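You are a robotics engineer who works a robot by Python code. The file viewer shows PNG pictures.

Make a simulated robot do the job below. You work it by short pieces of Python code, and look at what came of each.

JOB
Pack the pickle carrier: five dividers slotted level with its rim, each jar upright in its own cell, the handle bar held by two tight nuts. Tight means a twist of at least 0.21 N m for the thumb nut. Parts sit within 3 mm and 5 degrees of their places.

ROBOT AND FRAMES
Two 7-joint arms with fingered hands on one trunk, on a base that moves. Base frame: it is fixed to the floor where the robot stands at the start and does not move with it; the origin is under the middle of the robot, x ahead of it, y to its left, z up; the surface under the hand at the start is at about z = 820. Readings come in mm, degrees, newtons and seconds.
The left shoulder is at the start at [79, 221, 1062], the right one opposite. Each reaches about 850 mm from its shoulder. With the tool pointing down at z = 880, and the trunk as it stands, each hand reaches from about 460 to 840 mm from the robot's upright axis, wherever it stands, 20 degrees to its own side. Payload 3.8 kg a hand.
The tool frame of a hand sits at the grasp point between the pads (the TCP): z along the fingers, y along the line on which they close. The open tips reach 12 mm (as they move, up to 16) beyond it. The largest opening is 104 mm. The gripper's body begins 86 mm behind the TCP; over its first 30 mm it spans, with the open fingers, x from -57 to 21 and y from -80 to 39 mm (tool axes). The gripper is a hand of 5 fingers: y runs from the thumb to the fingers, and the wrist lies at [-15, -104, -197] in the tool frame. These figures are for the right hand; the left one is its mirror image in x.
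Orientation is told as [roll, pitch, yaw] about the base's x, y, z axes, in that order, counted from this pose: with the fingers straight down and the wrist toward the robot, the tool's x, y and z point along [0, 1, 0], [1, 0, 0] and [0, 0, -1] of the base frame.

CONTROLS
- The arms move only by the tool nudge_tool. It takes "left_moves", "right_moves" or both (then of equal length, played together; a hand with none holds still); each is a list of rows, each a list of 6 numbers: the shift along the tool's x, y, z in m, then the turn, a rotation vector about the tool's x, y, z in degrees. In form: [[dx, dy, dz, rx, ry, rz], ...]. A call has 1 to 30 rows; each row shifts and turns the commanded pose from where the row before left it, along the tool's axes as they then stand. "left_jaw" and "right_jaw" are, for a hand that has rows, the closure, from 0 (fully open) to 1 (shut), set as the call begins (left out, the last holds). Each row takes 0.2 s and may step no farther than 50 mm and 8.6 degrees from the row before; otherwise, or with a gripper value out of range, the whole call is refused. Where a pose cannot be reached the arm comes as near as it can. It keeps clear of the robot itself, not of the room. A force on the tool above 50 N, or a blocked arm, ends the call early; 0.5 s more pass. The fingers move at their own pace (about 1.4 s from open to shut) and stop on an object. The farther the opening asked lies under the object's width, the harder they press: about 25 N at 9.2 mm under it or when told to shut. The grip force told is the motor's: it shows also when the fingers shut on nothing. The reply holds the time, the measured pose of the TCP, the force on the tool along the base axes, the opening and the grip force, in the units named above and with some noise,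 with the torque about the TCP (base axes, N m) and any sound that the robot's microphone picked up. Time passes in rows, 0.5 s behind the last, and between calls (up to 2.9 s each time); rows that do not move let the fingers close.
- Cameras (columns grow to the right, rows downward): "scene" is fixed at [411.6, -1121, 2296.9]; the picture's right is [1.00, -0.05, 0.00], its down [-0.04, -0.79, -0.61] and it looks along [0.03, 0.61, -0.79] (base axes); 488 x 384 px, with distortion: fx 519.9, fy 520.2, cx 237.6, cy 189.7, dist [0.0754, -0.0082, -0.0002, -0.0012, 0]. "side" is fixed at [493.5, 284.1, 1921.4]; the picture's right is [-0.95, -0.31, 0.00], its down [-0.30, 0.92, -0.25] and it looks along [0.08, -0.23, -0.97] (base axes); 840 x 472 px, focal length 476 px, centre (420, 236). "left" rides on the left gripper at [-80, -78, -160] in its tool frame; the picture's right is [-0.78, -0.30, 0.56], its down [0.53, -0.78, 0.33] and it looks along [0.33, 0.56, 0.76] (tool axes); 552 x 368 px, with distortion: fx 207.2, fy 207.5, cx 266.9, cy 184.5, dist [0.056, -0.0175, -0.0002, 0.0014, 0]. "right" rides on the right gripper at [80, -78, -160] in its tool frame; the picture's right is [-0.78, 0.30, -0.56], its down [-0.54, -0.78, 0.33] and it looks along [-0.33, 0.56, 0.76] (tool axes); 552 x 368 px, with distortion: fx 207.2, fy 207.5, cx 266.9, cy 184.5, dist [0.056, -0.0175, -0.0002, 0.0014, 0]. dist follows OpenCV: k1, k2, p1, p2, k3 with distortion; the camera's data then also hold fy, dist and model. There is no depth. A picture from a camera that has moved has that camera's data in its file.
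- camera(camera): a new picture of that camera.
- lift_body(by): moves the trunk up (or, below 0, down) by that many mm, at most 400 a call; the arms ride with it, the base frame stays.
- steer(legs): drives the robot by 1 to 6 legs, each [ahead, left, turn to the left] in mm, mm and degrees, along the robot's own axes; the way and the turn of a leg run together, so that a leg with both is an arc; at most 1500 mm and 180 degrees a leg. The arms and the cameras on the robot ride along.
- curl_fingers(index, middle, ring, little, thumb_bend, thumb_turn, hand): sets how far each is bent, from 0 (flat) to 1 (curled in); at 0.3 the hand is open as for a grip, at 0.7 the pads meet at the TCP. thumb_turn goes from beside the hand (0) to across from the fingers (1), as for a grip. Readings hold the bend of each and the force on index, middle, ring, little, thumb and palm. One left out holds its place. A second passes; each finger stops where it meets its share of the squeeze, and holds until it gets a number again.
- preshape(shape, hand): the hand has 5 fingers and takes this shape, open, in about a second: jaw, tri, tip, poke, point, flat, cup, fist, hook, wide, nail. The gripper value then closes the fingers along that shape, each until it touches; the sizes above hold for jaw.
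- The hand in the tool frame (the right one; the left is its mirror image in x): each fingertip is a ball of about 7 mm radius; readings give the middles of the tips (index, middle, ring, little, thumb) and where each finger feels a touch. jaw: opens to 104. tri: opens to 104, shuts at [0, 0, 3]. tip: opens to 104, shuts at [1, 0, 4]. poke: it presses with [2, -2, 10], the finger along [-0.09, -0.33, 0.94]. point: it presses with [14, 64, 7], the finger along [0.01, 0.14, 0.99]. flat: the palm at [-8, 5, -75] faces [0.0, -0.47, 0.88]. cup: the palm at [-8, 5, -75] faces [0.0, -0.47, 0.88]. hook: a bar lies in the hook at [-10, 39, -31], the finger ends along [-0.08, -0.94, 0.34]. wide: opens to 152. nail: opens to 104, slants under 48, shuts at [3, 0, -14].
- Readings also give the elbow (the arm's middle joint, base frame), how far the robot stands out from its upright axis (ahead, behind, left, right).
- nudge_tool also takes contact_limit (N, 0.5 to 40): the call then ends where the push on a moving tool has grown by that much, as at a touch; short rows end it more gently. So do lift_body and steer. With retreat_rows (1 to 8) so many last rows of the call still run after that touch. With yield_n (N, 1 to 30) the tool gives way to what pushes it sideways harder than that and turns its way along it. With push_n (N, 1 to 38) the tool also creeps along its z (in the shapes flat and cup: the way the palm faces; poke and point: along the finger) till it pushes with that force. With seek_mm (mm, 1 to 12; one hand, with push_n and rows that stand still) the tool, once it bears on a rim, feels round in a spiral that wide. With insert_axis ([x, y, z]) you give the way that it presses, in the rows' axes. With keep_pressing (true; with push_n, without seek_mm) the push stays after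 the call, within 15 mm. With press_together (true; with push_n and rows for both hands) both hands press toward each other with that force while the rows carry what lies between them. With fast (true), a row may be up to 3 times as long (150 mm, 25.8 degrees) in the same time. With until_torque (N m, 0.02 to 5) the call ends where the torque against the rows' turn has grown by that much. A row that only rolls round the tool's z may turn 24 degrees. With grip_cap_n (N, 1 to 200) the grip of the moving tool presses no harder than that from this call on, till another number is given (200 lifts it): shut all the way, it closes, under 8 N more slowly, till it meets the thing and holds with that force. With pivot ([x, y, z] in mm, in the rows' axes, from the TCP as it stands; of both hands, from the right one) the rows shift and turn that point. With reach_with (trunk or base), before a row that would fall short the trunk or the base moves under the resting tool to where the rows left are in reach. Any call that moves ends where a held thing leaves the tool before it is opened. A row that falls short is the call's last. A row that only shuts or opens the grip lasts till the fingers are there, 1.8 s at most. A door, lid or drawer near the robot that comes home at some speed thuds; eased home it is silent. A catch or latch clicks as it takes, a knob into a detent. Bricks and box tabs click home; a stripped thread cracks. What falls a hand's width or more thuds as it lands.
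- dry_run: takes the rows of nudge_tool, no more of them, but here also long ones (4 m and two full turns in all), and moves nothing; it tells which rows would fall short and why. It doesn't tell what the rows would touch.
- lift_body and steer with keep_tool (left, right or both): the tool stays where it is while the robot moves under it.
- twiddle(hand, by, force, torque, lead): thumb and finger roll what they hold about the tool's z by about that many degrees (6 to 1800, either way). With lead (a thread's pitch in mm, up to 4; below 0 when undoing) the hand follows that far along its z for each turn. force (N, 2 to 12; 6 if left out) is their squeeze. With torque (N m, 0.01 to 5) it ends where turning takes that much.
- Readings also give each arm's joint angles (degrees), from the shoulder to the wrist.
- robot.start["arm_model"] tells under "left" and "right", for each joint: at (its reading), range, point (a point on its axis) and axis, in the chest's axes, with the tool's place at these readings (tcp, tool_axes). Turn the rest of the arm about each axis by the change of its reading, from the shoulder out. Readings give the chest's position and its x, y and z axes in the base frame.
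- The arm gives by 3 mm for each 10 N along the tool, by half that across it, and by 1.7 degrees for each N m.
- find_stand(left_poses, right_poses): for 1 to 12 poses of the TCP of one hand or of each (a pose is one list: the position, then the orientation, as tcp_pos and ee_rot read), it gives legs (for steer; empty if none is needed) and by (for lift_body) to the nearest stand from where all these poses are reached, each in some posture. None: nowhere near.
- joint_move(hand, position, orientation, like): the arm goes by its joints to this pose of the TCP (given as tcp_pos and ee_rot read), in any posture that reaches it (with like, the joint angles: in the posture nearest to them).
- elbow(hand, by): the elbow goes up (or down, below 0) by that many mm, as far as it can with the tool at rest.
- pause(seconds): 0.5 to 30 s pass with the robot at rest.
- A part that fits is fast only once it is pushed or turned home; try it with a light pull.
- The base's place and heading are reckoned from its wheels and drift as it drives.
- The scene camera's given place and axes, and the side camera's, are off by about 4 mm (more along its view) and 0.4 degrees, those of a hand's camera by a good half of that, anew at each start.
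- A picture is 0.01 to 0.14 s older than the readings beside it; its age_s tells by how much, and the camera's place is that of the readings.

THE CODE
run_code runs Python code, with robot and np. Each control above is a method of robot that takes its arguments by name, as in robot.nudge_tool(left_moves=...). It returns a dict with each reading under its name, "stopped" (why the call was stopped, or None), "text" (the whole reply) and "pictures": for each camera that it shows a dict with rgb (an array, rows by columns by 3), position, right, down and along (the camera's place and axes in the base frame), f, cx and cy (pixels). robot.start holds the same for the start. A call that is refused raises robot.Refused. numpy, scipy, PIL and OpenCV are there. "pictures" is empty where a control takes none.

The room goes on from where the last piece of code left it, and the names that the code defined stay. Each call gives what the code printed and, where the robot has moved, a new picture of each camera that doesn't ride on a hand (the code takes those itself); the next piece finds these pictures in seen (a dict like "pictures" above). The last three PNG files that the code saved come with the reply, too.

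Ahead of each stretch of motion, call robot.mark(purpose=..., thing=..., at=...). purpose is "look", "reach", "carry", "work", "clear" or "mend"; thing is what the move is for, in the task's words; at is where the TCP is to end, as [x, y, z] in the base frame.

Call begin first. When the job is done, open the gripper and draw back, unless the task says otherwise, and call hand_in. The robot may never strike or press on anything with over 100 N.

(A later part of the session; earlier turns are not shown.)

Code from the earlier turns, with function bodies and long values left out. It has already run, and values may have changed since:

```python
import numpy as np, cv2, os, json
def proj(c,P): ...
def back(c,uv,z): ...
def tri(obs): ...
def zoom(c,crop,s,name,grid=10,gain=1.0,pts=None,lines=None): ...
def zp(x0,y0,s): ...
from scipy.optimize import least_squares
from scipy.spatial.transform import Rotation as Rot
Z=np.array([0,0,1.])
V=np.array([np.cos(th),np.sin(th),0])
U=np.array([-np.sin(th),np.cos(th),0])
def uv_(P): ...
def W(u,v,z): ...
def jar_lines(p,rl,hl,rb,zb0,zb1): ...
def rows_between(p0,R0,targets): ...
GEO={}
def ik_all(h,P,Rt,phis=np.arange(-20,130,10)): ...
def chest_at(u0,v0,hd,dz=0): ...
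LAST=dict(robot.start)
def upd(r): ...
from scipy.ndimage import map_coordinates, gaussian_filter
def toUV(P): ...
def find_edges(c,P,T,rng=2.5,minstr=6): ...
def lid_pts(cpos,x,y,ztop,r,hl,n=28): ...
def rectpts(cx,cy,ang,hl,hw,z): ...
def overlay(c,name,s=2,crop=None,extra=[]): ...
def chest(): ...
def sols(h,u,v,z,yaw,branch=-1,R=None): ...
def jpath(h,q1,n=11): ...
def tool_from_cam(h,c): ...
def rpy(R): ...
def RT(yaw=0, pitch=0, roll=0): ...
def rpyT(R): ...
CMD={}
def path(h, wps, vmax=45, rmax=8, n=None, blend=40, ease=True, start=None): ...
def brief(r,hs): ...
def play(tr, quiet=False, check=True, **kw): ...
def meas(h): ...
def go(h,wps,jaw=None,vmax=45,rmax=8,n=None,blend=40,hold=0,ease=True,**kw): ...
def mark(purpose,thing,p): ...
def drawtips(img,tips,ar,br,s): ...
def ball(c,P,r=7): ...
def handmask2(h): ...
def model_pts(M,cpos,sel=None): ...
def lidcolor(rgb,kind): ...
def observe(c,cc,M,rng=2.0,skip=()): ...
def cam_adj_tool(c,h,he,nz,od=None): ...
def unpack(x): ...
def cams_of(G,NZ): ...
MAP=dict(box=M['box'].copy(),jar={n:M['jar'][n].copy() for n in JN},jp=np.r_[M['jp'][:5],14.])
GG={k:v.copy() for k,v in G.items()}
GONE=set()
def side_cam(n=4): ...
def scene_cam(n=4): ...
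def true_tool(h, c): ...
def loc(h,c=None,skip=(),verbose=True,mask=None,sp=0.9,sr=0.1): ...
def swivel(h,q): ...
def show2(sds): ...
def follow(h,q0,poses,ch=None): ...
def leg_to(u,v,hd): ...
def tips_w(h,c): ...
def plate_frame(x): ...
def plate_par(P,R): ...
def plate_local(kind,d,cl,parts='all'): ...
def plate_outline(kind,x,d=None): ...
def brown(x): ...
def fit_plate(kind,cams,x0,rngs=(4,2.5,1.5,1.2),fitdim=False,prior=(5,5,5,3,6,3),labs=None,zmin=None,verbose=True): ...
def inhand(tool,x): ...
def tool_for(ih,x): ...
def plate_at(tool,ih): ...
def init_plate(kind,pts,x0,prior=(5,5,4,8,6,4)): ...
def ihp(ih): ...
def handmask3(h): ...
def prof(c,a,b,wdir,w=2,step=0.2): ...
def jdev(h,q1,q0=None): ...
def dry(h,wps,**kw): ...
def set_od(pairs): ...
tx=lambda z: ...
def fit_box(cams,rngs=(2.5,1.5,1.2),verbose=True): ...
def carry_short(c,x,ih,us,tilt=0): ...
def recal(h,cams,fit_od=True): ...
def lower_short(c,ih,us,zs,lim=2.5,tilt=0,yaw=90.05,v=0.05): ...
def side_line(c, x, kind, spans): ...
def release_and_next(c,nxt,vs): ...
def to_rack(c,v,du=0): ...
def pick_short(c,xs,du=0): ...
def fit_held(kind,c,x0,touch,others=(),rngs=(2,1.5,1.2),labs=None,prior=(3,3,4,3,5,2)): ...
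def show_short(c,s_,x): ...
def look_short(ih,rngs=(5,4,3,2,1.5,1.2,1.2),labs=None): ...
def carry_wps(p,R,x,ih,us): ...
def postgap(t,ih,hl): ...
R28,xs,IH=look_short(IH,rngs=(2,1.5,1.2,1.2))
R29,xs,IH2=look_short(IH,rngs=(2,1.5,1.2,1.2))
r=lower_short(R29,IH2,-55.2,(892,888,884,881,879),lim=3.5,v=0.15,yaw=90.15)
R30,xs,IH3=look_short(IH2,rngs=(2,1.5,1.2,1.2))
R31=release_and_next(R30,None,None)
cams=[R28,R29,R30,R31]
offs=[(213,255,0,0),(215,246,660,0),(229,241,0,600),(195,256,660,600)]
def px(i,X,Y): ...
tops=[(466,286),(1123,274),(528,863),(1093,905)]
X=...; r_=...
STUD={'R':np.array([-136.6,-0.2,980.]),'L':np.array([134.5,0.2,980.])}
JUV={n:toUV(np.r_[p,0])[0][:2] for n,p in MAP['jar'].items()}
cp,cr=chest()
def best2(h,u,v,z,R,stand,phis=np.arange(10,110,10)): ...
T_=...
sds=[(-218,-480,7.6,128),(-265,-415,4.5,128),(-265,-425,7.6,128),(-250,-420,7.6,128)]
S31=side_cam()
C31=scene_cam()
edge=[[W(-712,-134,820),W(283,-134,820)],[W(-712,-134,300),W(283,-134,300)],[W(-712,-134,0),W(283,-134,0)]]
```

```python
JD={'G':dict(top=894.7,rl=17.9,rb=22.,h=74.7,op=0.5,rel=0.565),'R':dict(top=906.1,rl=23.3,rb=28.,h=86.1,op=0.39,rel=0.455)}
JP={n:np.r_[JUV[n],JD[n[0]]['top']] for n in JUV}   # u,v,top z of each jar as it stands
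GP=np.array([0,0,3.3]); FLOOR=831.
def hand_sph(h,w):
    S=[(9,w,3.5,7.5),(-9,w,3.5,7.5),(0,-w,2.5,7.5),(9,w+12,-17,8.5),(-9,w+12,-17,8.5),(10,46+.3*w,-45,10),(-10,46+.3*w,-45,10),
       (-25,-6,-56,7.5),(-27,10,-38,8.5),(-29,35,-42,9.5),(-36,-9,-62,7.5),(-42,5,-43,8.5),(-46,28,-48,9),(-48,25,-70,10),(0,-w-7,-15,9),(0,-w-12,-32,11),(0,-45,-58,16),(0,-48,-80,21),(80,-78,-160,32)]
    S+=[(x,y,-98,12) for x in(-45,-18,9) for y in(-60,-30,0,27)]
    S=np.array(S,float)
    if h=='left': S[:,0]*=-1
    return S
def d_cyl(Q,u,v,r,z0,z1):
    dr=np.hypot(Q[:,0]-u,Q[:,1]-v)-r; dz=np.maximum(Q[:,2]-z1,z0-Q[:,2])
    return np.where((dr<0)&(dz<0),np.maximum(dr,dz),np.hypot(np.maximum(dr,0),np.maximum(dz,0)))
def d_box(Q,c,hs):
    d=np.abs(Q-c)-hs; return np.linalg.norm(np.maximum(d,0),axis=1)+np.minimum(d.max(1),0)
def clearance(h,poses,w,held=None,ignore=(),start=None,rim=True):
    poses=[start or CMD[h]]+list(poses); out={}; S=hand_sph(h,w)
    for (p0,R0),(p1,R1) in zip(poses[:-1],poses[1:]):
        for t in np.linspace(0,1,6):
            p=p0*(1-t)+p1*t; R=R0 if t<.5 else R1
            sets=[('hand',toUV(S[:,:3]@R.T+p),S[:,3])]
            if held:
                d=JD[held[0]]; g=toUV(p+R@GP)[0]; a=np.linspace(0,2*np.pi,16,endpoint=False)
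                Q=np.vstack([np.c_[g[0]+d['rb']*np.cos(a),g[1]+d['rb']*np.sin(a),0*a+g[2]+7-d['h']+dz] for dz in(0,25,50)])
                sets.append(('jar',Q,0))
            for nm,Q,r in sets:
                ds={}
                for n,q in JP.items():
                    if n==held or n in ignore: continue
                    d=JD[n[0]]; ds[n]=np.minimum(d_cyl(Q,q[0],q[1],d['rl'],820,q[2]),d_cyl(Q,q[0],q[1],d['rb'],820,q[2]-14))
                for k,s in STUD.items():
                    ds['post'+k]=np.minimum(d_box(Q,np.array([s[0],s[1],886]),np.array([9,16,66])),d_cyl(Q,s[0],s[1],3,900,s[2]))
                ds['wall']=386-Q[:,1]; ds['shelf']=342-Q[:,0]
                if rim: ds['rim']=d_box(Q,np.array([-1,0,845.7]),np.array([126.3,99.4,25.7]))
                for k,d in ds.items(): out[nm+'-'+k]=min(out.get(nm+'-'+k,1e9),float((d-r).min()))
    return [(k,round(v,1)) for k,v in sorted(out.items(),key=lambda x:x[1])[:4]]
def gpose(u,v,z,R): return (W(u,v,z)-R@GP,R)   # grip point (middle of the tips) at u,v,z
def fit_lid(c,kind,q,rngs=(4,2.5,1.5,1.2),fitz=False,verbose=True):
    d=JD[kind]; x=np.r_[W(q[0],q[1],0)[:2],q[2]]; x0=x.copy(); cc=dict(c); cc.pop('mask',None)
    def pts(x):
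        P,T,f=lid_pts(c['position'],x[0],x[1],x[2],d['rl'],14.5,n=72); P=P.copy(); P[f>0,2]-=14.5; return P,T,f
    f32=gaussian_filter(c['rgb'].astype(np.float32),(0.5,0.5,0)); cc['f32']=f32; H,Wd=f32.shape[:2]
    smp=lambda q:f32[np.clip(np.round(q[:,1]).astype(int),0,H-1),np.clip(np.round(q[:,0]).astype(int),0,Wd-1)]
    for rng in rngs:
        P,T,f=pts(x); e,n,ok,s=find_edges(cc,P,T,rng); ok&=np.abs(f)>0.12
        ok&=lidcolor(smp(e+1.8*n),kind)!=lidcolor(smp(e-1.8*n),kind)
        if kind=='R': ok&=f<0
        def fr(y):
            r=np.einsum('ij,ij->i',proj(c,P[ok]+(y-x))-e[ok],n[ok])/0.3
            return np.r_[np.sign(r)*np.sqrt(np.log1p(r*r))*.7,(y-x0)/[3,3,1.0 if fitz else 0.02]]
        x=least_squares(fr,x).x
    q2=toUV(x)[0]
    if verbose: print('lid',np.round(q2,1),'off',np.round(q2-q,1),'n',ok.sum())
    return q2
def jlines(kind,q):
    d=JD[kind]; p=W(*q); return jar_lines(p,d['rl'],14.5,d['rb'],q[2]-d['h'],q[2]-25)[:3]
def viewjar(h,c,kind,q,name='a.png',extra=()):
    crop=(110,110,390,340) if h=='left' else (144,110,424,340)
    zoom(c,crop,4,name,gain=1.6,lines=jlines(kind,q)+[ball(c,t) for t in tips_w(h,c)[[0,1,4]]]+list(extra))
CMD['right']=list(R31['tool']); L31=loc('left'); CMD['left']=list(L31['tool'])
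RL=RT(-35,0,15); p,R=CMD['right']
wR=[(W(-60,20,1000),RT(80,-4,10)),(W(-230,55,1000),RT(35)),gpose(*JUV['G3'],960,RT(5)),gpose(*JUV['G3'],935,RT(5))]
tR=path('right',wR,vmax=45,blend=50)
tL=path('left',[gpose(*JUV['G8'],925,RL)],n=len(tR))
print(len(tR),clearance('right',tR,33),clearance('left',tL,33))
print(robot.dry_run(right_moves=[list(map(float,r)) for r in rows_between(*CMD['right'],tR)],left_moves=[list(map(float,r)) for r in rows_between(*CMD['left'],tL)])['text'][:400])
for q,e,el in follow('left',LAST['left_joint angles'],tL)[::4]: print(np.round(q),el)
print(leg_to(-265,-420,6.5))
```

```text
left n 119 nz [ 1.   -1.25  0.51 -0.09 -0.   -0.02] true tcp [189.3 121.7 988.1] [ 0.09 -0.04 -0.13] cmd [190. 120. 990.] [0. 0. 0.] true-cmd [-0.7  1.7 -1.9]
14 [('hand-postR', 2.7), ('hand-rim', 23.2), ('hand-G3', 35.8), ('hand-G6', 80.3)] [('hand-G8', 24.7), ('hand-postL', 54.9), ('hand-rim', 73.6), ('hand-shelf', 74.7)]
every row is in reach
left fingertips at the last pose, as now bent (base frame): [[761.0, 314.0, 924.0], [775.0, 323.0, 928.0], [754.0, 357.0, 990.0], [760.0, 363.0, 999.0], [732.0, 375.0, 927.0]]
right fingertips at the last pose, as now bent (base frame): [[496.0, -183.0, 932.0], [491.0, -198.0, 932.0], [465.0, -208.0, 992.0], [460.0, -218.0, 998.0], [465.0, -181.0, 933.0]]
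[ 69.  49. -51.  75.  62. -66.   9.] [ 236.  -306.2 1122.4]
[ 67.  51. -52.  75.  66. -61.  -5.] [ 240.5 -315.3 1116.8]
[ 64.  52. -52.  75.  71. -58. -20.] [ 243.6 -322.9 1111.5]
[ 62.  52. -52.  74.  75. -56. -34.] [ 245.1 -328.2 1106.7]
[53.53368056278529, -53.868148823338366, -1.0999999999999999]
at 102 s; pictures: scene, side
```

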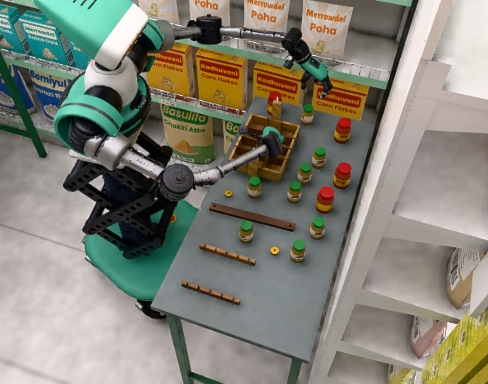

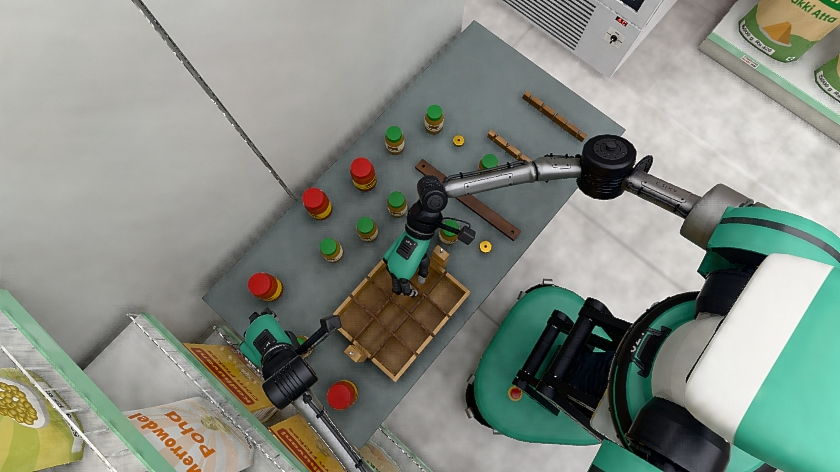

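```python
lg=leg_to(-265,-420,6.5)
x,y,a=LAST['robot x, y, heading']; b0=np.array([x,y,0]); b1=W(-265,-420,0); Rz=Rot.from_euler('z',lg[2],degrees=True).as_matrix()
pf,Rf=gpose(*JUV['G3'],930,RT(5)); pb=b0+Rz.T@(pf-b1); Rb=Rz.T@Rf; print(uv_(pb),rpyT(Rb))
wR=[(W(-55,35,1005),RT(80,-4,12)),(W(-200,45,1010),RT(40,0,3)),(pb,Rb)]
tR=path('right',wR,vmax=45,blend=45); cl=clearance('right',tR,33); print(len(tR),cl)
assert cl[0][1]>6
mark('clear','short divider',pb)
r=play({'right':tR},right_jaw=0.5)
mark('reach','jar',gpose(*JUV['G8'],925,RL)[0])
r=upd(robot.steer(legs=[lg],keep_tool='left')); print(r['text'][:900])
for h in('left','right'): CMD[h]=list(meas(h)); print(h,uv_(CMD[h][0]),np.round(rpyT(CMD[h][1]),1),uv_(LAST[h+'_elbow']))
L32=loc('left',sp=3,sr=0.3); R32=loc('right',sp=3,sr=0.3)
```

```text
[-332.2    3.3  933.3] [0.  0.  6.1]
14 [('hand-postR', 2.7), ('hand-rim', 23.2), ('hand-G3', 44.3), ('hand-G6', 69.5)]
Traceback (most recent call last):
  File "code87", line 6, in <module>
    assert cl[0][1]>6
           ^^^^^^^^^^
AssertionError
at 102 s; pictures: none, as the robot has not moved
```

```python
print(clearance('right',[CMD['right']],33),clearance('right',[CMD['right']],15))
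for i in range(len(tR)): print(i,uv_(tR[i][0]),clearance('right',[tR[i]],33,start=tR[i-1] if i else None)[:2])
```

```text
[('hand-postR', 2.7), ('hand-rim', 23.2), ('hand-G6', 80.3), ('hand-G4', 107.1)] [('hand-postR', 2.7), ('hand-rim', 25.6), ('hand-G6', 83.9), ('hand-G4', 107.1)]
0 [-56.4   6.6 928.3] [('hand-postR', 2.7), ('hand-rim', 23.2)]
1 [-55.8  21.  967.2] [('hand-postR', 11.3), ('hand-rim', 43.1)]
2 [-69.5  33.  997.5] [('hand-postR', 28.6), ('hand-rim', 82.9)]
3 [ -87.6   36.9 1005.2] [('hand-postR', 28.2), ('hand-rim', 114.0)]
4 [-112.5   39.  1007. ] [('hand-postR', 23.6), ('hand-G6', 110.4)]
5 [-138.3   40.7 1007.9] [('hand-postR', 24.8), ('hand-G6', 104.8)]
6 [-164.    42.4 1008.5] [('hand-postR', 34.6), ('hand-G6', 103.5)]
7 [-188.8   42.1 1006.1] [('hand-postR', 52.0), ('hand-G6', 101.4)]
8 [-217.    38.4  998.2] [('hand-postR', 58.2), ('hand-G6', 94.4)]
9 [-246.2   30.4  983.2] [('hand-postR', 68.7), ('hand-G6', 79.1)]
10 [-274.8   21.4  966.6] [('hand-G6', 70.0), ('hand-postR', 83.4)]
11 [-303.5   12.3  949.9] [('hand-G6', 69.5), ('hand-G3', 77.1)]
12 [-323.6    6.   938.3] [('hand-G3', 53.6), ('hand-G6', 76.0)]
13 [-332.2    3.3  933.3] [('hand-G3', 44.3), ('hand-G6', 88.8)]
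at 102 s; pictures: none, as the robot has not moved
```

```python
mark('clear','short divider',pb)
r=play({'right':tR},right_jaw=0.5)
mark('reach','jar',gpose(*JUV['G8'],925,RL)[0])
r=upd(robot.steer(legs=[lg],keep_tool='left')); print(r['text'][:700])
for h in('left','right'): CMD[h]=list(meas(h)); print(h,uv_(CMD[h][0]),np.round(rpyT(CMD[h][1]),1),uv_(LAST[h+'_elbow']))
L32=loc('left',sp=3,sr=0.3); R32=loc('right',sp=3,sr=0.3)
```

```text
right t 105.0 tcp [-334.1    3.3  930.6] cmd [-332.2    3.3  933.3] rot [ 0.3 -0.4  6.1] F [1.0, -0.3, -0.5] M [-0.02, -0.01, -0.02] w 51.6 g 0.1 ff [0.0, 0.0, 0.1, 0.0, 0.0, 0.0] 
   q [80.1, 64.5, -87.0, 127.5, 43.1, -71.0, 72.3] elbow [-659.4 -235.9 1160. ] stopped None
   extra {"right joints allow a turn about the tool's z of": [110.0, -220.0]}
t: 107.4
left_tcp_pos: [756.1, 324.3, 988.9]
left_ee_rot: [0.3, -0.2, -22.7]
left_wrist_force: [0.3, 0.5, 0.5]
left_moment: [0.0, -0.04, -0.01]
left_grip_width: 52.3
left_grip_force: 0.0
left_shape: tri
left_bend: [0.5, 0.5, 0.95, 0.96, 0.5, 1.0]
left_finger forces: [0.0, 0.0, 0.0, 0.1, 0.0, 0.0]
left_fingertips: [[-8.8, 32.9, 4.0], [8.9, 32.2, 3.2], [25.8, -6.2, -56.0], [35.4, -9.9, -62.1], [0.0, -34.0, 2.8]]
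left_joint angles: [61.1, 64.6, -46.9, 87.4, 68.8, -64.1, 10.3]
left_elbow: [377.0, 524.3, 1133.2]
right_tcp_pos: [477.5, -186.3, 930.8]
right_ee_rot: [0.3, -0.2, -17.5]
right_wrist_force: [0.1, 0.2, 0.0]
right_moment: [0.02, -0.02, -0.02]
right_grip_width: 51.6
right_grip_force: 0.2
r
left [186.6 122.5 989.3] [ 0.3 -0.1 -0.2] [ 227.6 -305.7 1133.2]
right [-389.3   59.3  930.3] [ 0.3 -0.2  5. ] [-714.4 -185.2 1159.3]
left n 127 nz [ 1.88 -1.52 -0.06 -0.04  0.2  -0.1 ] true tcp [187.4 123.2 988.9] [ 0.18  0.07 -0.29] cmd [186.6 122.5 989.3] [ 0.29 -0.1  -0.16] true-cmd [ 0.8  0.7 -0.4]
right n 103 nz [ 1.22 -2.34  1.06 -0.03  0.11 -0.  ] true tcp [-389.3   59.5  931.3] [ 0.24 -0.08  5.02] cmd [-389.3   59.3  930.3] [ 0.3  -0.18  5.05] true-cmd [0.  0.2 1. ]
at 107 s; pictures: scene, side
```

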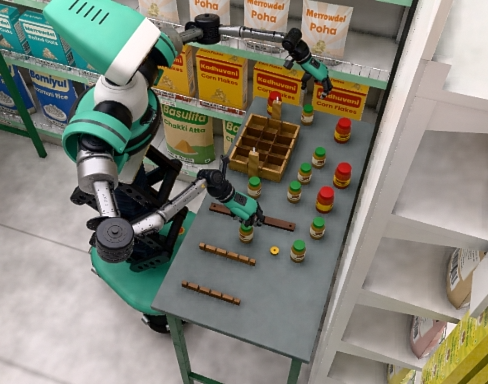

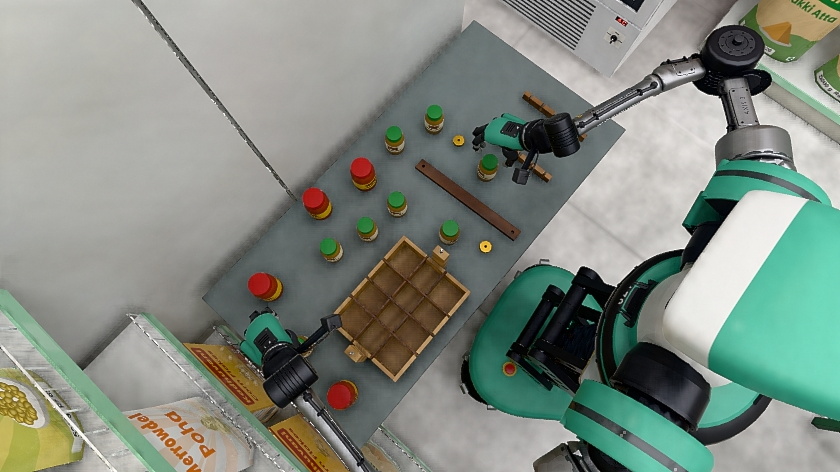

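```python
GG['od'][:2]+=[1.3,-1.6]
L32=loc('left',c=L32['raw'],sp=2,sr=0.2)
CMD['left']=list(L32['tool'])
q=JP['G8']; mark('reach','jar',gpose(q[0],q[1],q[2]-7,RL)[0])
t=path('left',[gpose(q[0],q[1],945,RT(-30,0,13)),gpose(q[0],q[1],915,RL)],vmax=30,blend=25); print(len(t),clearance('left',t,33))
r=play({'left':t})
L33=loc('left',sp=1.5,sr=0.15); q2=fit_lid(L33,'G',q); viewjar('left',L33,'G',q2)
```

```text
left n 127 nz [ 0.33 -0.08 -0.08 -0.    0.15 -0.09] true tcp [187.3 123.1 989. ] [ 0.23  0.03 -0.28] cmd [186.6 122.5 989.3] [ 0.29 -0.1  -0.16] true-cmd [ 0.7  0.6 -0.3]
7 [('hand-G8', 16.6), ('hand-postL', 45.5), ('hand-rim', 67.7), ('hand-R4', 74.2)]
left t 109.3 tcp [208.2 107.8 917.9] cmd [206.  106.8 918.2] rot [ 15.1  -0.2 -35. ] F [-0.1, 0.1, 0.4] M [0.0, -0.03, -0.02] w 52.3 g 0.0 ff [0.1, 0.0, 0.0, 0.1, 0.0, 0.1] 
   q [51.3, 67.0, -46.5, 83.8, 83.8, -51.6, -39.4] elbow [ 235.4 -328.  1119.5] stopped None
   extra {"left joints allow a turn about the tool's z of": [80.0, -150.0]}
left n 86 nz [-1.38  1.46  0.86 -0.    0.04 -0.1 ] true tcp [206.7 106.8 918.2] [ 15.06   0.05 -35.11] cmd [206.  106.8 918.2] [ 15.   0. -35.] true-cmd [ 0.7 -0.  -0. ]
lid [206.7 107.3 894.7] off [ 0. -0.  0.] n 67
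at 109 s; pictures: scene, side, a.png
```

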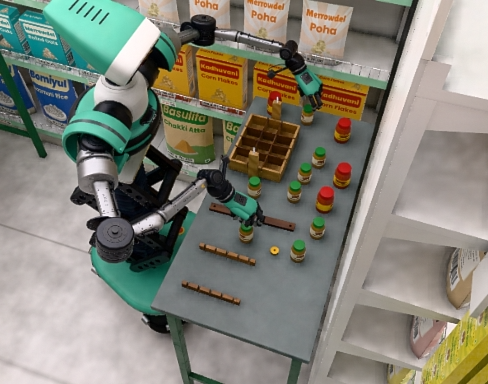

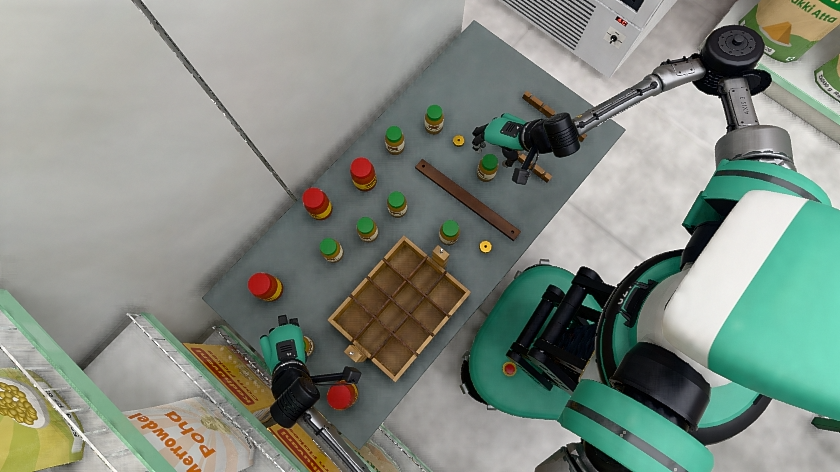

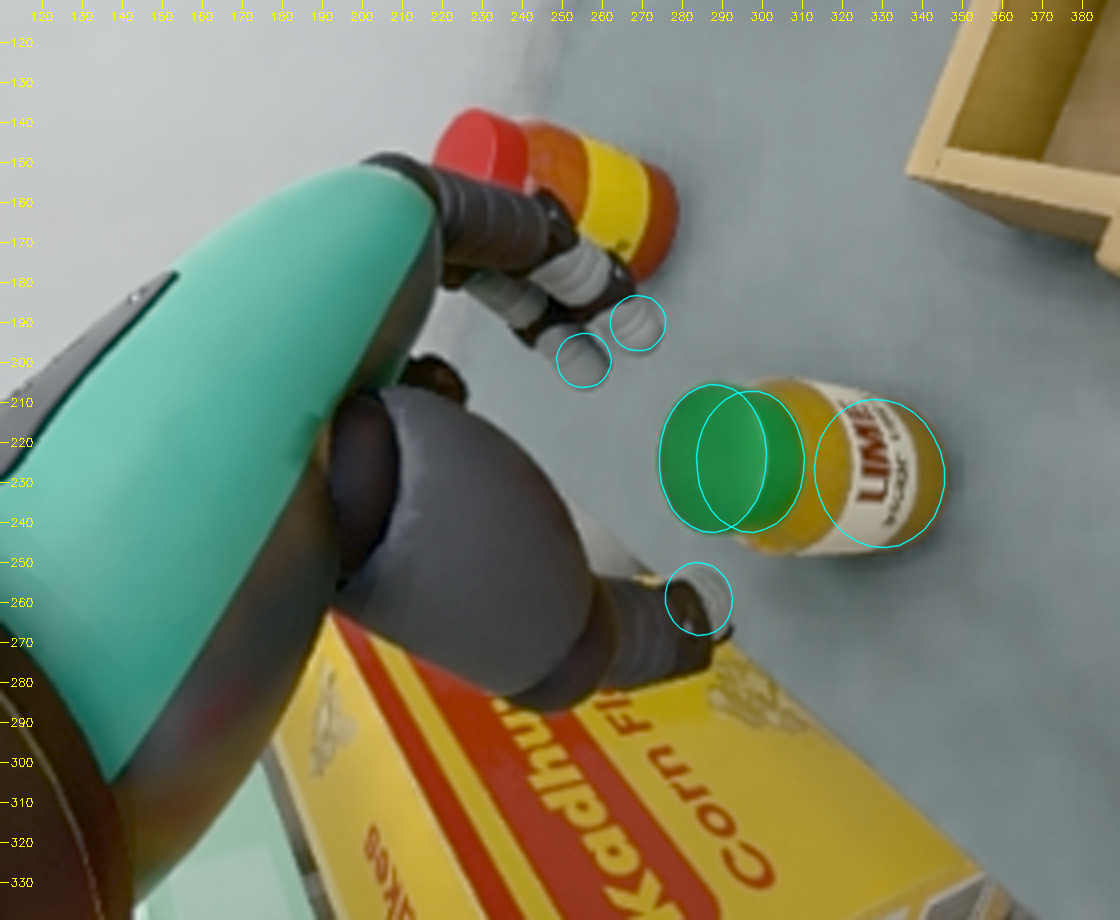

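```python
def lid_in_hand(h,kind):
    T=np.array(LAST[h+'_fingertips'])[[0,1,4]]; return T
def grip(h,name,c,q,R,cap=10,depth=7.3):
    CMD[h]=list(c['tool']); tg=gpose(q[0],q[1],q[2]-depth,R); mark('reach','jar',tg[0])
    p0=CMD[h][0]; d=tg[0]-p0
    tr=[(p0+d*[1,1,0]*a+d*[0,0,1]*b,R) for a,b in((.7,.25),(1,.65),(1,.92),(1,1))]
    r=play({h:tr},quiet=True,**{h+'_jaw':JD[name[0]]['op']}); F0=np.array(r[h+'_wrist_force'])
    if r['stopped'] or np.linalg.norm(F0)>3: raise RuntimeError(str(r['stopped'])+str(F0))
    r=play({h:[tg]},quiet=True,grip_cap_n=cap,**{h+'_jaw':1.0})
    print('grip',name,'w',r[h+'_grip_width'],'g',r[h+'_grip_force'],'ff',r[h+'_finger forces'],'F',r[h+'_wrist_force'],'touch',r.get(h+'_touch'),'tips',np.array(r[h+'_fingertips'])[[0,1,4]].tolist(),r['stopped'])
    GONE.add(name); return r
r=grip('left','G8',L33,q2,RL)
L34=loc('left',sp=1.5,sr=0.15); q3=fit_lid(L34,'G',q2); viewjar('left',L34,'G',q3)
p,R=L34['tool']; print('lid top in tool',np.round(R.T@(W(*q3)-p),1),'tips',np.round(toUV(tips_w('left',L34))[[0,1,4]]-q3,1))
```

```text
grip G8 w 30.9 g 10.5 ff [4.7, 4.7, 0.0, 0.0, 9.2, 0.0] F [0.8, 0.2, 0.0] touch [[-7.2, 18.3, 4.6], [7.1, 16.5, 3.2], None, None, [-1.6, -18.3, 3.5]] tips [[-8.9, 23.1, 3.7], [9.1, 20.5, 2.6], [-0.2, -23.3, 2.6]] None
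left n 63 nz [-0.97  0.79  0.08 -0.02  0.08 -0.08] true tcp [204.6 105.2 890.4] [ 14.96  -0.   -35.18] cmd [206.  106.8 890.6] [ 15.   0. -35.] true-cmd [-1.4 -1.6 -0.1]
lid [206.2 106.8 894.7] off [-0.5 -0.5  0. ] n 62
lid top in tool [ 3.2  0.4 -3.5] tips [[-21.1  12.9 -10.1]
 [ -5.7  20.6  -4.4]
 [ 12.2 -20.3  -6.8]]
at 112 s; pictures: scene, side, a.png
```

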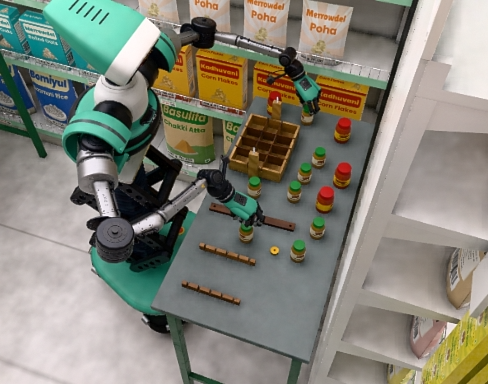

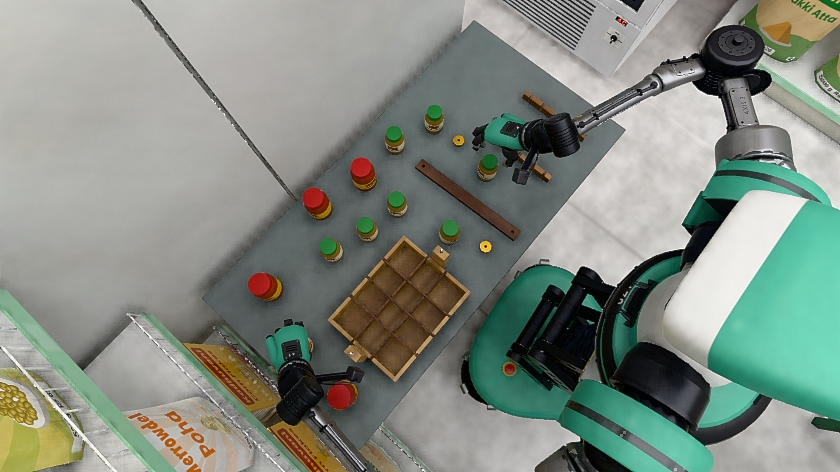

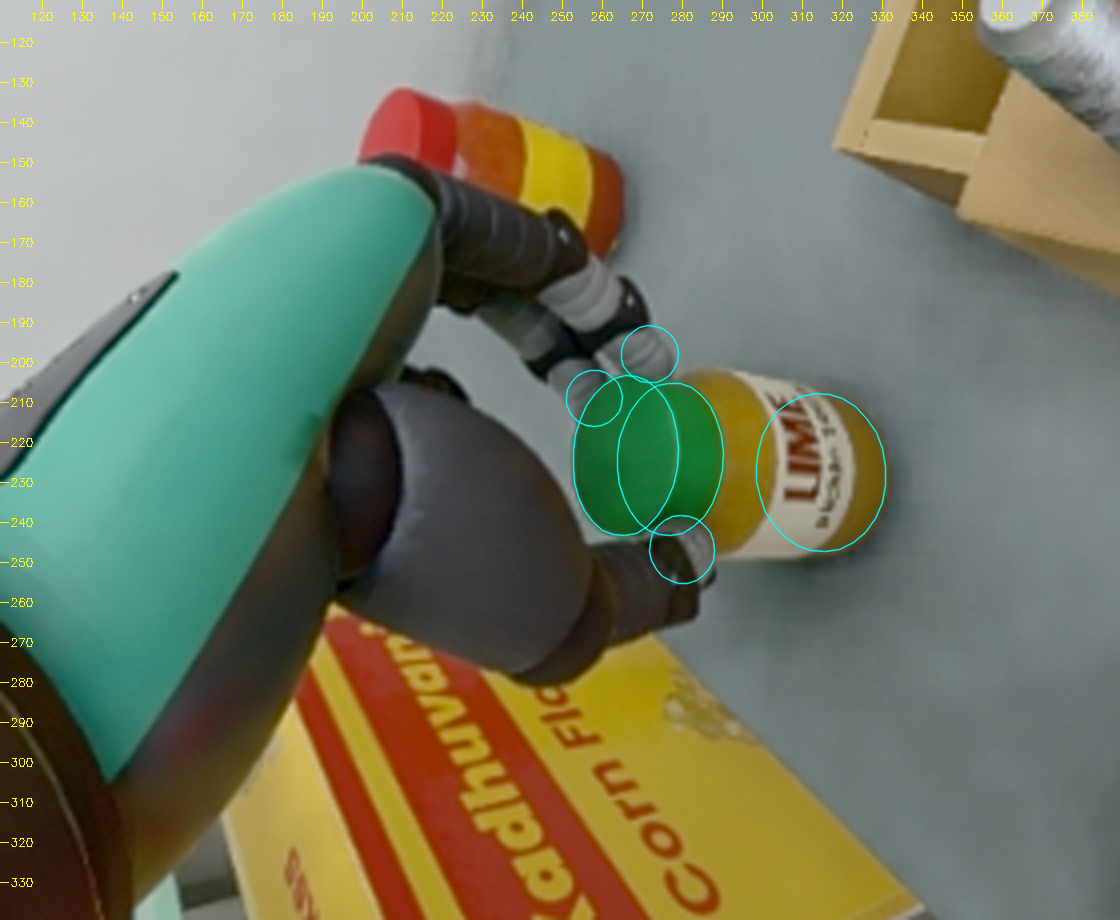

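```python
HJ={}
def set_held(h,name,c,q):
    p,R=c['tool']; HJ[h]=dict(name=name,top=R.T@(W(*q)-p),up=R.T@Z)
def jpose(h,u,v,ztop,R): return (W(u,v,ztop)-R@HJ[h]['top'],R)
def held_look(h,sp=1.5,view='a.png',cell=None):
    k=HJ[h]['name'][0]; c=loc(h,sp=sp,sr=0.15,verbose=False); p,R=c['tool']; q=toUV(p+R@HJ[h]['top'])[0]
    q2=fit_lid(c,k,q,rngs=(2.5,1.5,1.2),verbose=False); up=R@HJ[h]['up']
    print('held',HJ[h]['name'],'pred',np.round(q,1),'seen',np.round(q2,1),'lean',np.round(np.degrees([up@U,up@V]),1),'true-cmd',np.round(toUV(p)[0]-toUV(CMD[h][0])[0],1),'w',LAST[h+'_grip_width'],'F',LAST[h+'_wrist_force'])
    if view: viewjar(h,c,k,q2,view)
    return c,q2
CELL={'A0':(86.2,0.1),'B0':(25.8,0.1),'C0':(-28.3,0.1),'D0':(-88.3,0.1)}
for k in 'ABCD': CELL[k+'+']=(CELL[k+'0'][0],60.3); CELL[k+'-']=(CELL[k+'0'][0],-60.1)
set_held('left','G8',L34,q3); CMD['left']=list(L34['tool']); cu,cv_=CELL['A0']
wp=[jpose('left',206,107,972,RL),jpose('left',88,62,985,RL),jpose('left',cu,cv_,985,RL),jpose('left',cu,cv_,955,RL)]
t=path('left',wp,vmax=40,blend=[45,35,22]); cl=clearance('left',t,23,held='G8'); print(len(t),cl); assert cl[0][1]>6
print('placed',clearance('left',[jpose('left',cu,cv_,905,RL)],30,start=t[-1],rim=False,ignore=['G8']))
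mark('carry','jar',jpose('left',cu,cv_,905.7,RL)[0])
r=play({'left':t})
L35,q4=held_look('left')
```

```text
9 [('jar-rim', 8.5), ('jar-postL', 17.3), ('hand-postL', 20.0), ('hand-rim', 56.1)]
placed [('hand-postL', 11.5), ('hand-R4', 81.8), ('hand-G7', 150.4), ('hand-postR', 153.9)]
left t 114.8 tcp [ 83.9  -2.2 952.8] cmd [ 84.6  -1.5 950.7] rot [ 15.1  -0.2 -34.5] F [0.3, -0.6, -1.4] M [0.0, 0.0, 0.0] w 30.7 g 10.2 ff [4.7, 4.7, 0.0, 0.0, 8.8, 0.1] 
   q [45.9, 87.6, -49.4, 124.8, 70.3, -46.1, -3.2] elbow [ 254.2 -404.7 1184.1] stopped None
   extra {'left_touch': [[-7.0, 17.9, 4.2], [7.3, 16.8, 3.4], None, None, [-0.8, -17.5, 3.3]], "left joints allow a turn about the tool's z of": [180.0, -100.0]}
held G8 pred [ 86.3  -1.5 954.7] seen [ 86.3  -1.8 954.7] lean [-0.1 -0.2] true-cmd [ 0.1 -1.6 -0.3] w 30.7 F [0.3, -0.6, -1.4]
at 115 s; pictures: scene, side, a.png
```

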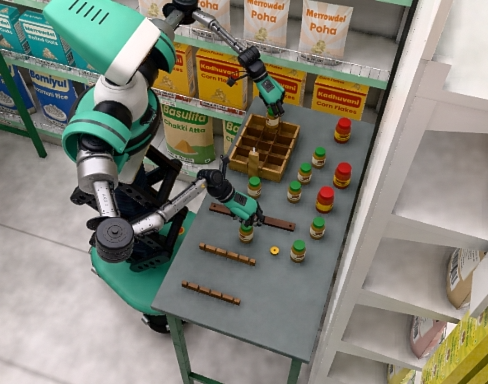

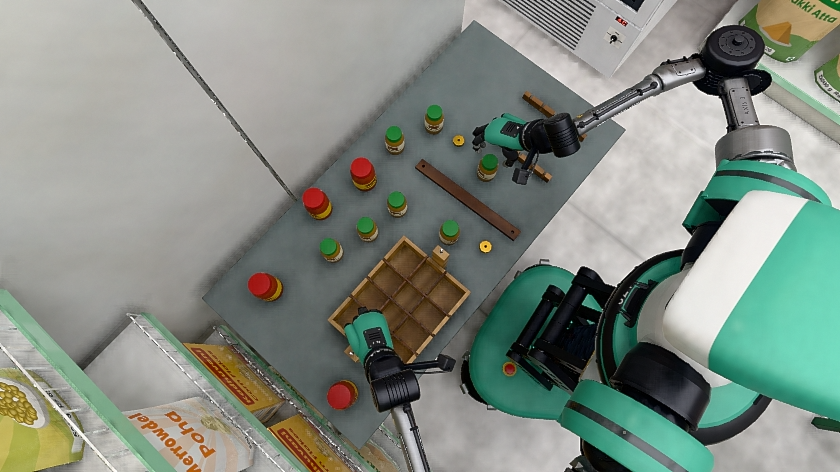

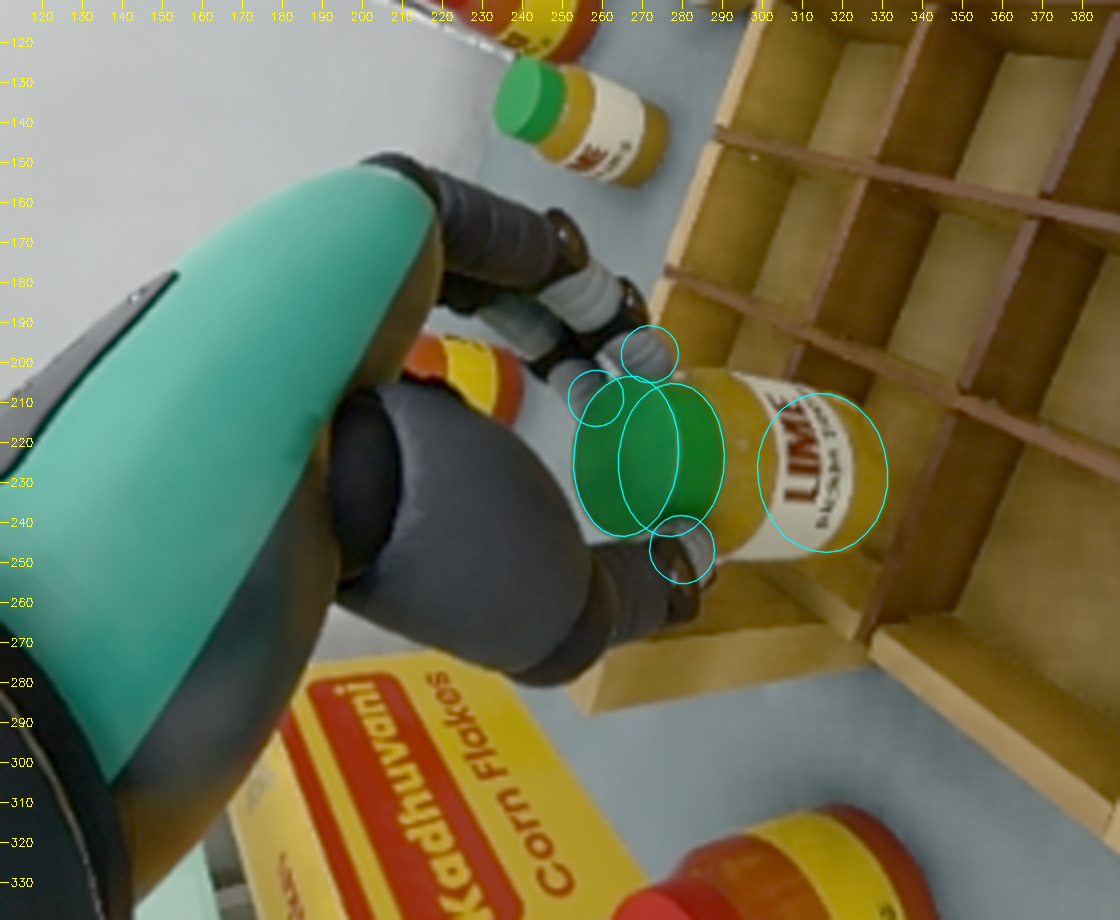

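```python
def lower_jar(h,c,q,cell,lim=3.0,zend=None,k=0.8):
    kind=HJ[h]['name'][0]; zt=FLOOR+JD[kind]['h'] if zend is None else zend
    CMD[h]=list(c['tool']); p0,R=CMD[h]; d=W(*CELL[cell],0)-W(q[0],q[1],0); dz=zt-q[2]
    print('corr',np.round([d@U,d@V,dz],1))
    if np.linalg.norm(d)<0.7: d=d*0
    tr=[(p0+d*k*0.7+[0,0,-1.5],R),(p0+d*k+[0,0,-4],R)]+[(p0+d*k+[0,0,z],R) for z in np.linspace(-4,dz,5)[1:]] if dz<-20 else [(p0+d*k+[0,0,dz*.4],R),(p0+d*k+[0,0,dz],R)]
    mark('carry','jar',tr[-1][0]); r=play({h:tr},quiet=True,contact_limit=lim)
    print('t',r['t'],'F',r[h+'_wrist_force'],'stopped',r['stopped'],'elbow',uv_(r[h+'_elbow'])); return r
r=lower_jar('left',L35,q4,'A0',zend=904.5)
L36,q5=held_look('left')
```

```text
corr [ -0.1   1.9 -50.2]
t 117.5 F [0.5, -0.2, 0.5] stopped None elbow [ 251.7 -396.8 1168.6]
held G8 pred [ 85.1   1.3 904.2] seen [ 85.6   1.3 904.2] lean [-0.1 -0.3] true-cmd [-1.1  1.3 -0.3] w 30.5 F [0.5, -0.2, 0.5]
at 117 s; pictures: scene, side, a.png
```

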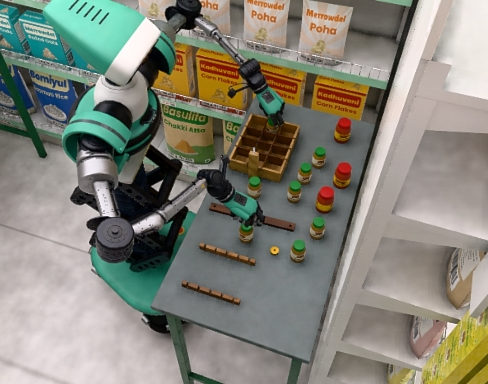

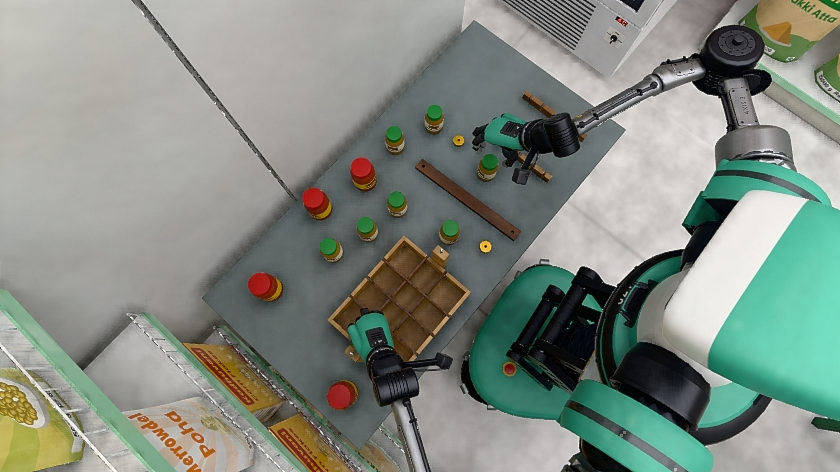

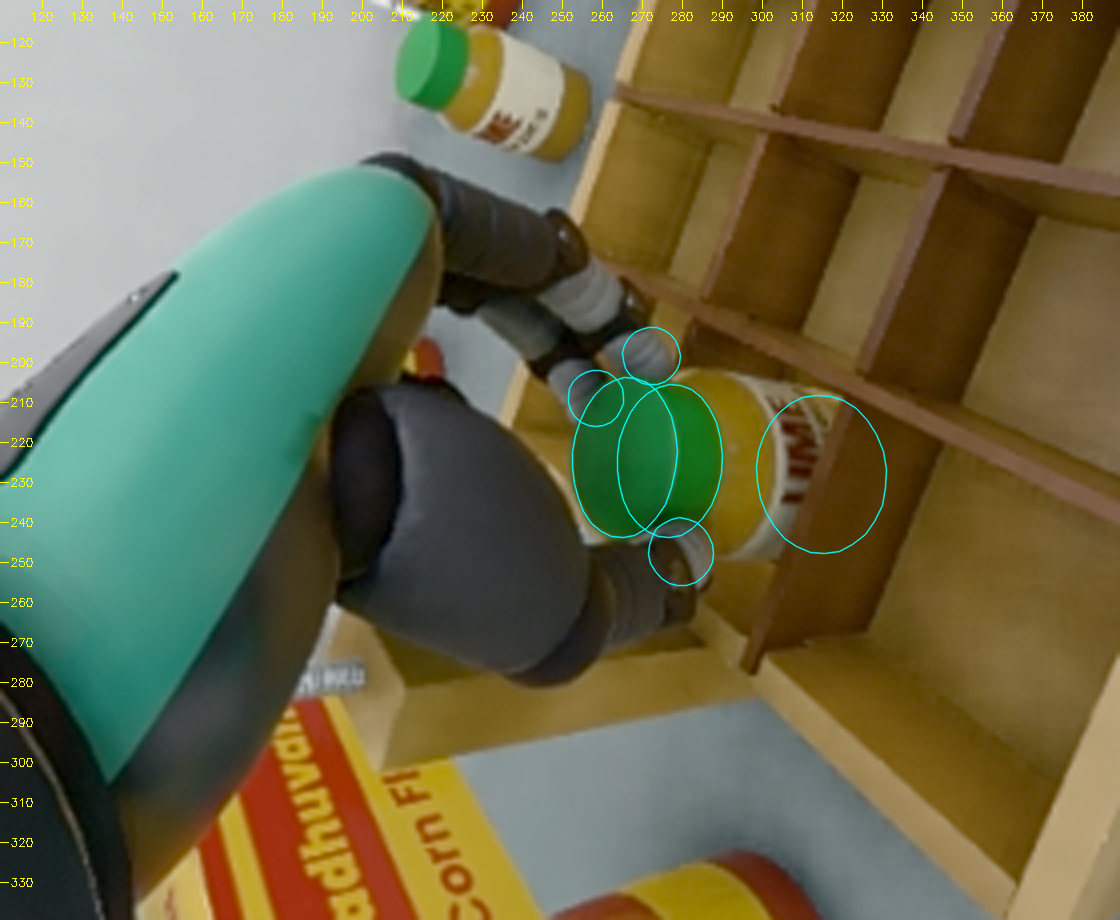

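```python
FLOOR=829.6; PLACED={}
def leave(h,c,q,cell):
    n=HJ[h]['name']; JP[n]=np.array(q); PLACED[cell]=n; CMD[h]=list(c['tool']); return n
def next_pick(h,c,q,cell,name,R,via=(),up=42,blend=28,view='a.png'):
    n=leave(h,c,q,cell); p,R0=CMD[h]; qn=JP[name]; kind=name[0]
    wp=[(p+[0,0,up],R0)]+list(via)+[gpose(qn[0],qn[1],qn[2]+50,R),gpose(qn[0],qn[1],qn[2]+18,R)]
    t=path(h,wp,vmax=45,blend=[blend]+[45]*len(via)+[26]); w=104*(1-JD[n[0]]['rel'])/2+7
    cl=clearance(h,t[1:],w,start=t[0]); print(len(t),cl,'first',uv_(t[0][0])); assert min(v for k,v in cl if k!='hand-'+n)>6 and cl[0][1]>2
    mark('clear','jar',p); r=play({h:[(p,R0)]},quiet=True,**{h+'_jaw':JD[n[0]]['rel']}); print('open',r[h+'_grip_width'],r[h+'_finger forces'],r[h+'_wrist_force'])
    assert r[h+'_grip_width']>2*JD[n[0]]['rl']+3
    mark('reach','jar',gpose(qn[0],qn[1],qn[2]-7,R)[0]); r=play({h:t},quiet=True); print('t',r['t'],r['stopped'],'elbow',uv_(r[h+'_elbow']),'q',np.round(r[h+'_joint angles']))
    c2=loc(h,sp=1.5,sr=0.15); q2=fit_lid(c2,kind,qn)
    if view: viewjar(h,c2,kind,q2,view)
    return c2,q2
c,q=next_pick('left',L36,q5,'A0','G7',RT(0))
```

```text
8 [('hand-G8', 10.7), ('hand-G7', 14.6), ('hand-postL', 18.6), ('hand-rim', 37.1)] first [ 83.3   0.3 921.6]
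open 44.2 [0.1, 0.0, 0.0, 0.0, 0.1, 0.0] [-0.9, 0.7, 0.2]
t 121.2 None elbow [ 134.2 -203.5 1077.9] q [ 63.  35. -53.  76.  45. -65.  26.]
left n 76 nz [-0.37 -0.21  0.12 -0.04 -0.   -0.12] true tcp [  6.1 209.8 914.7] [-0.05  0.17 -0.36] cmd [  5.1 205.6 916. ] [0. 0. 0.] true-cmd [ 0.9  4.2 -1.3]
lid [  5.2 205.7 894.7] off [0. 0. 0.] n 66
at 121 s; pictures: scene, side, a.png
```

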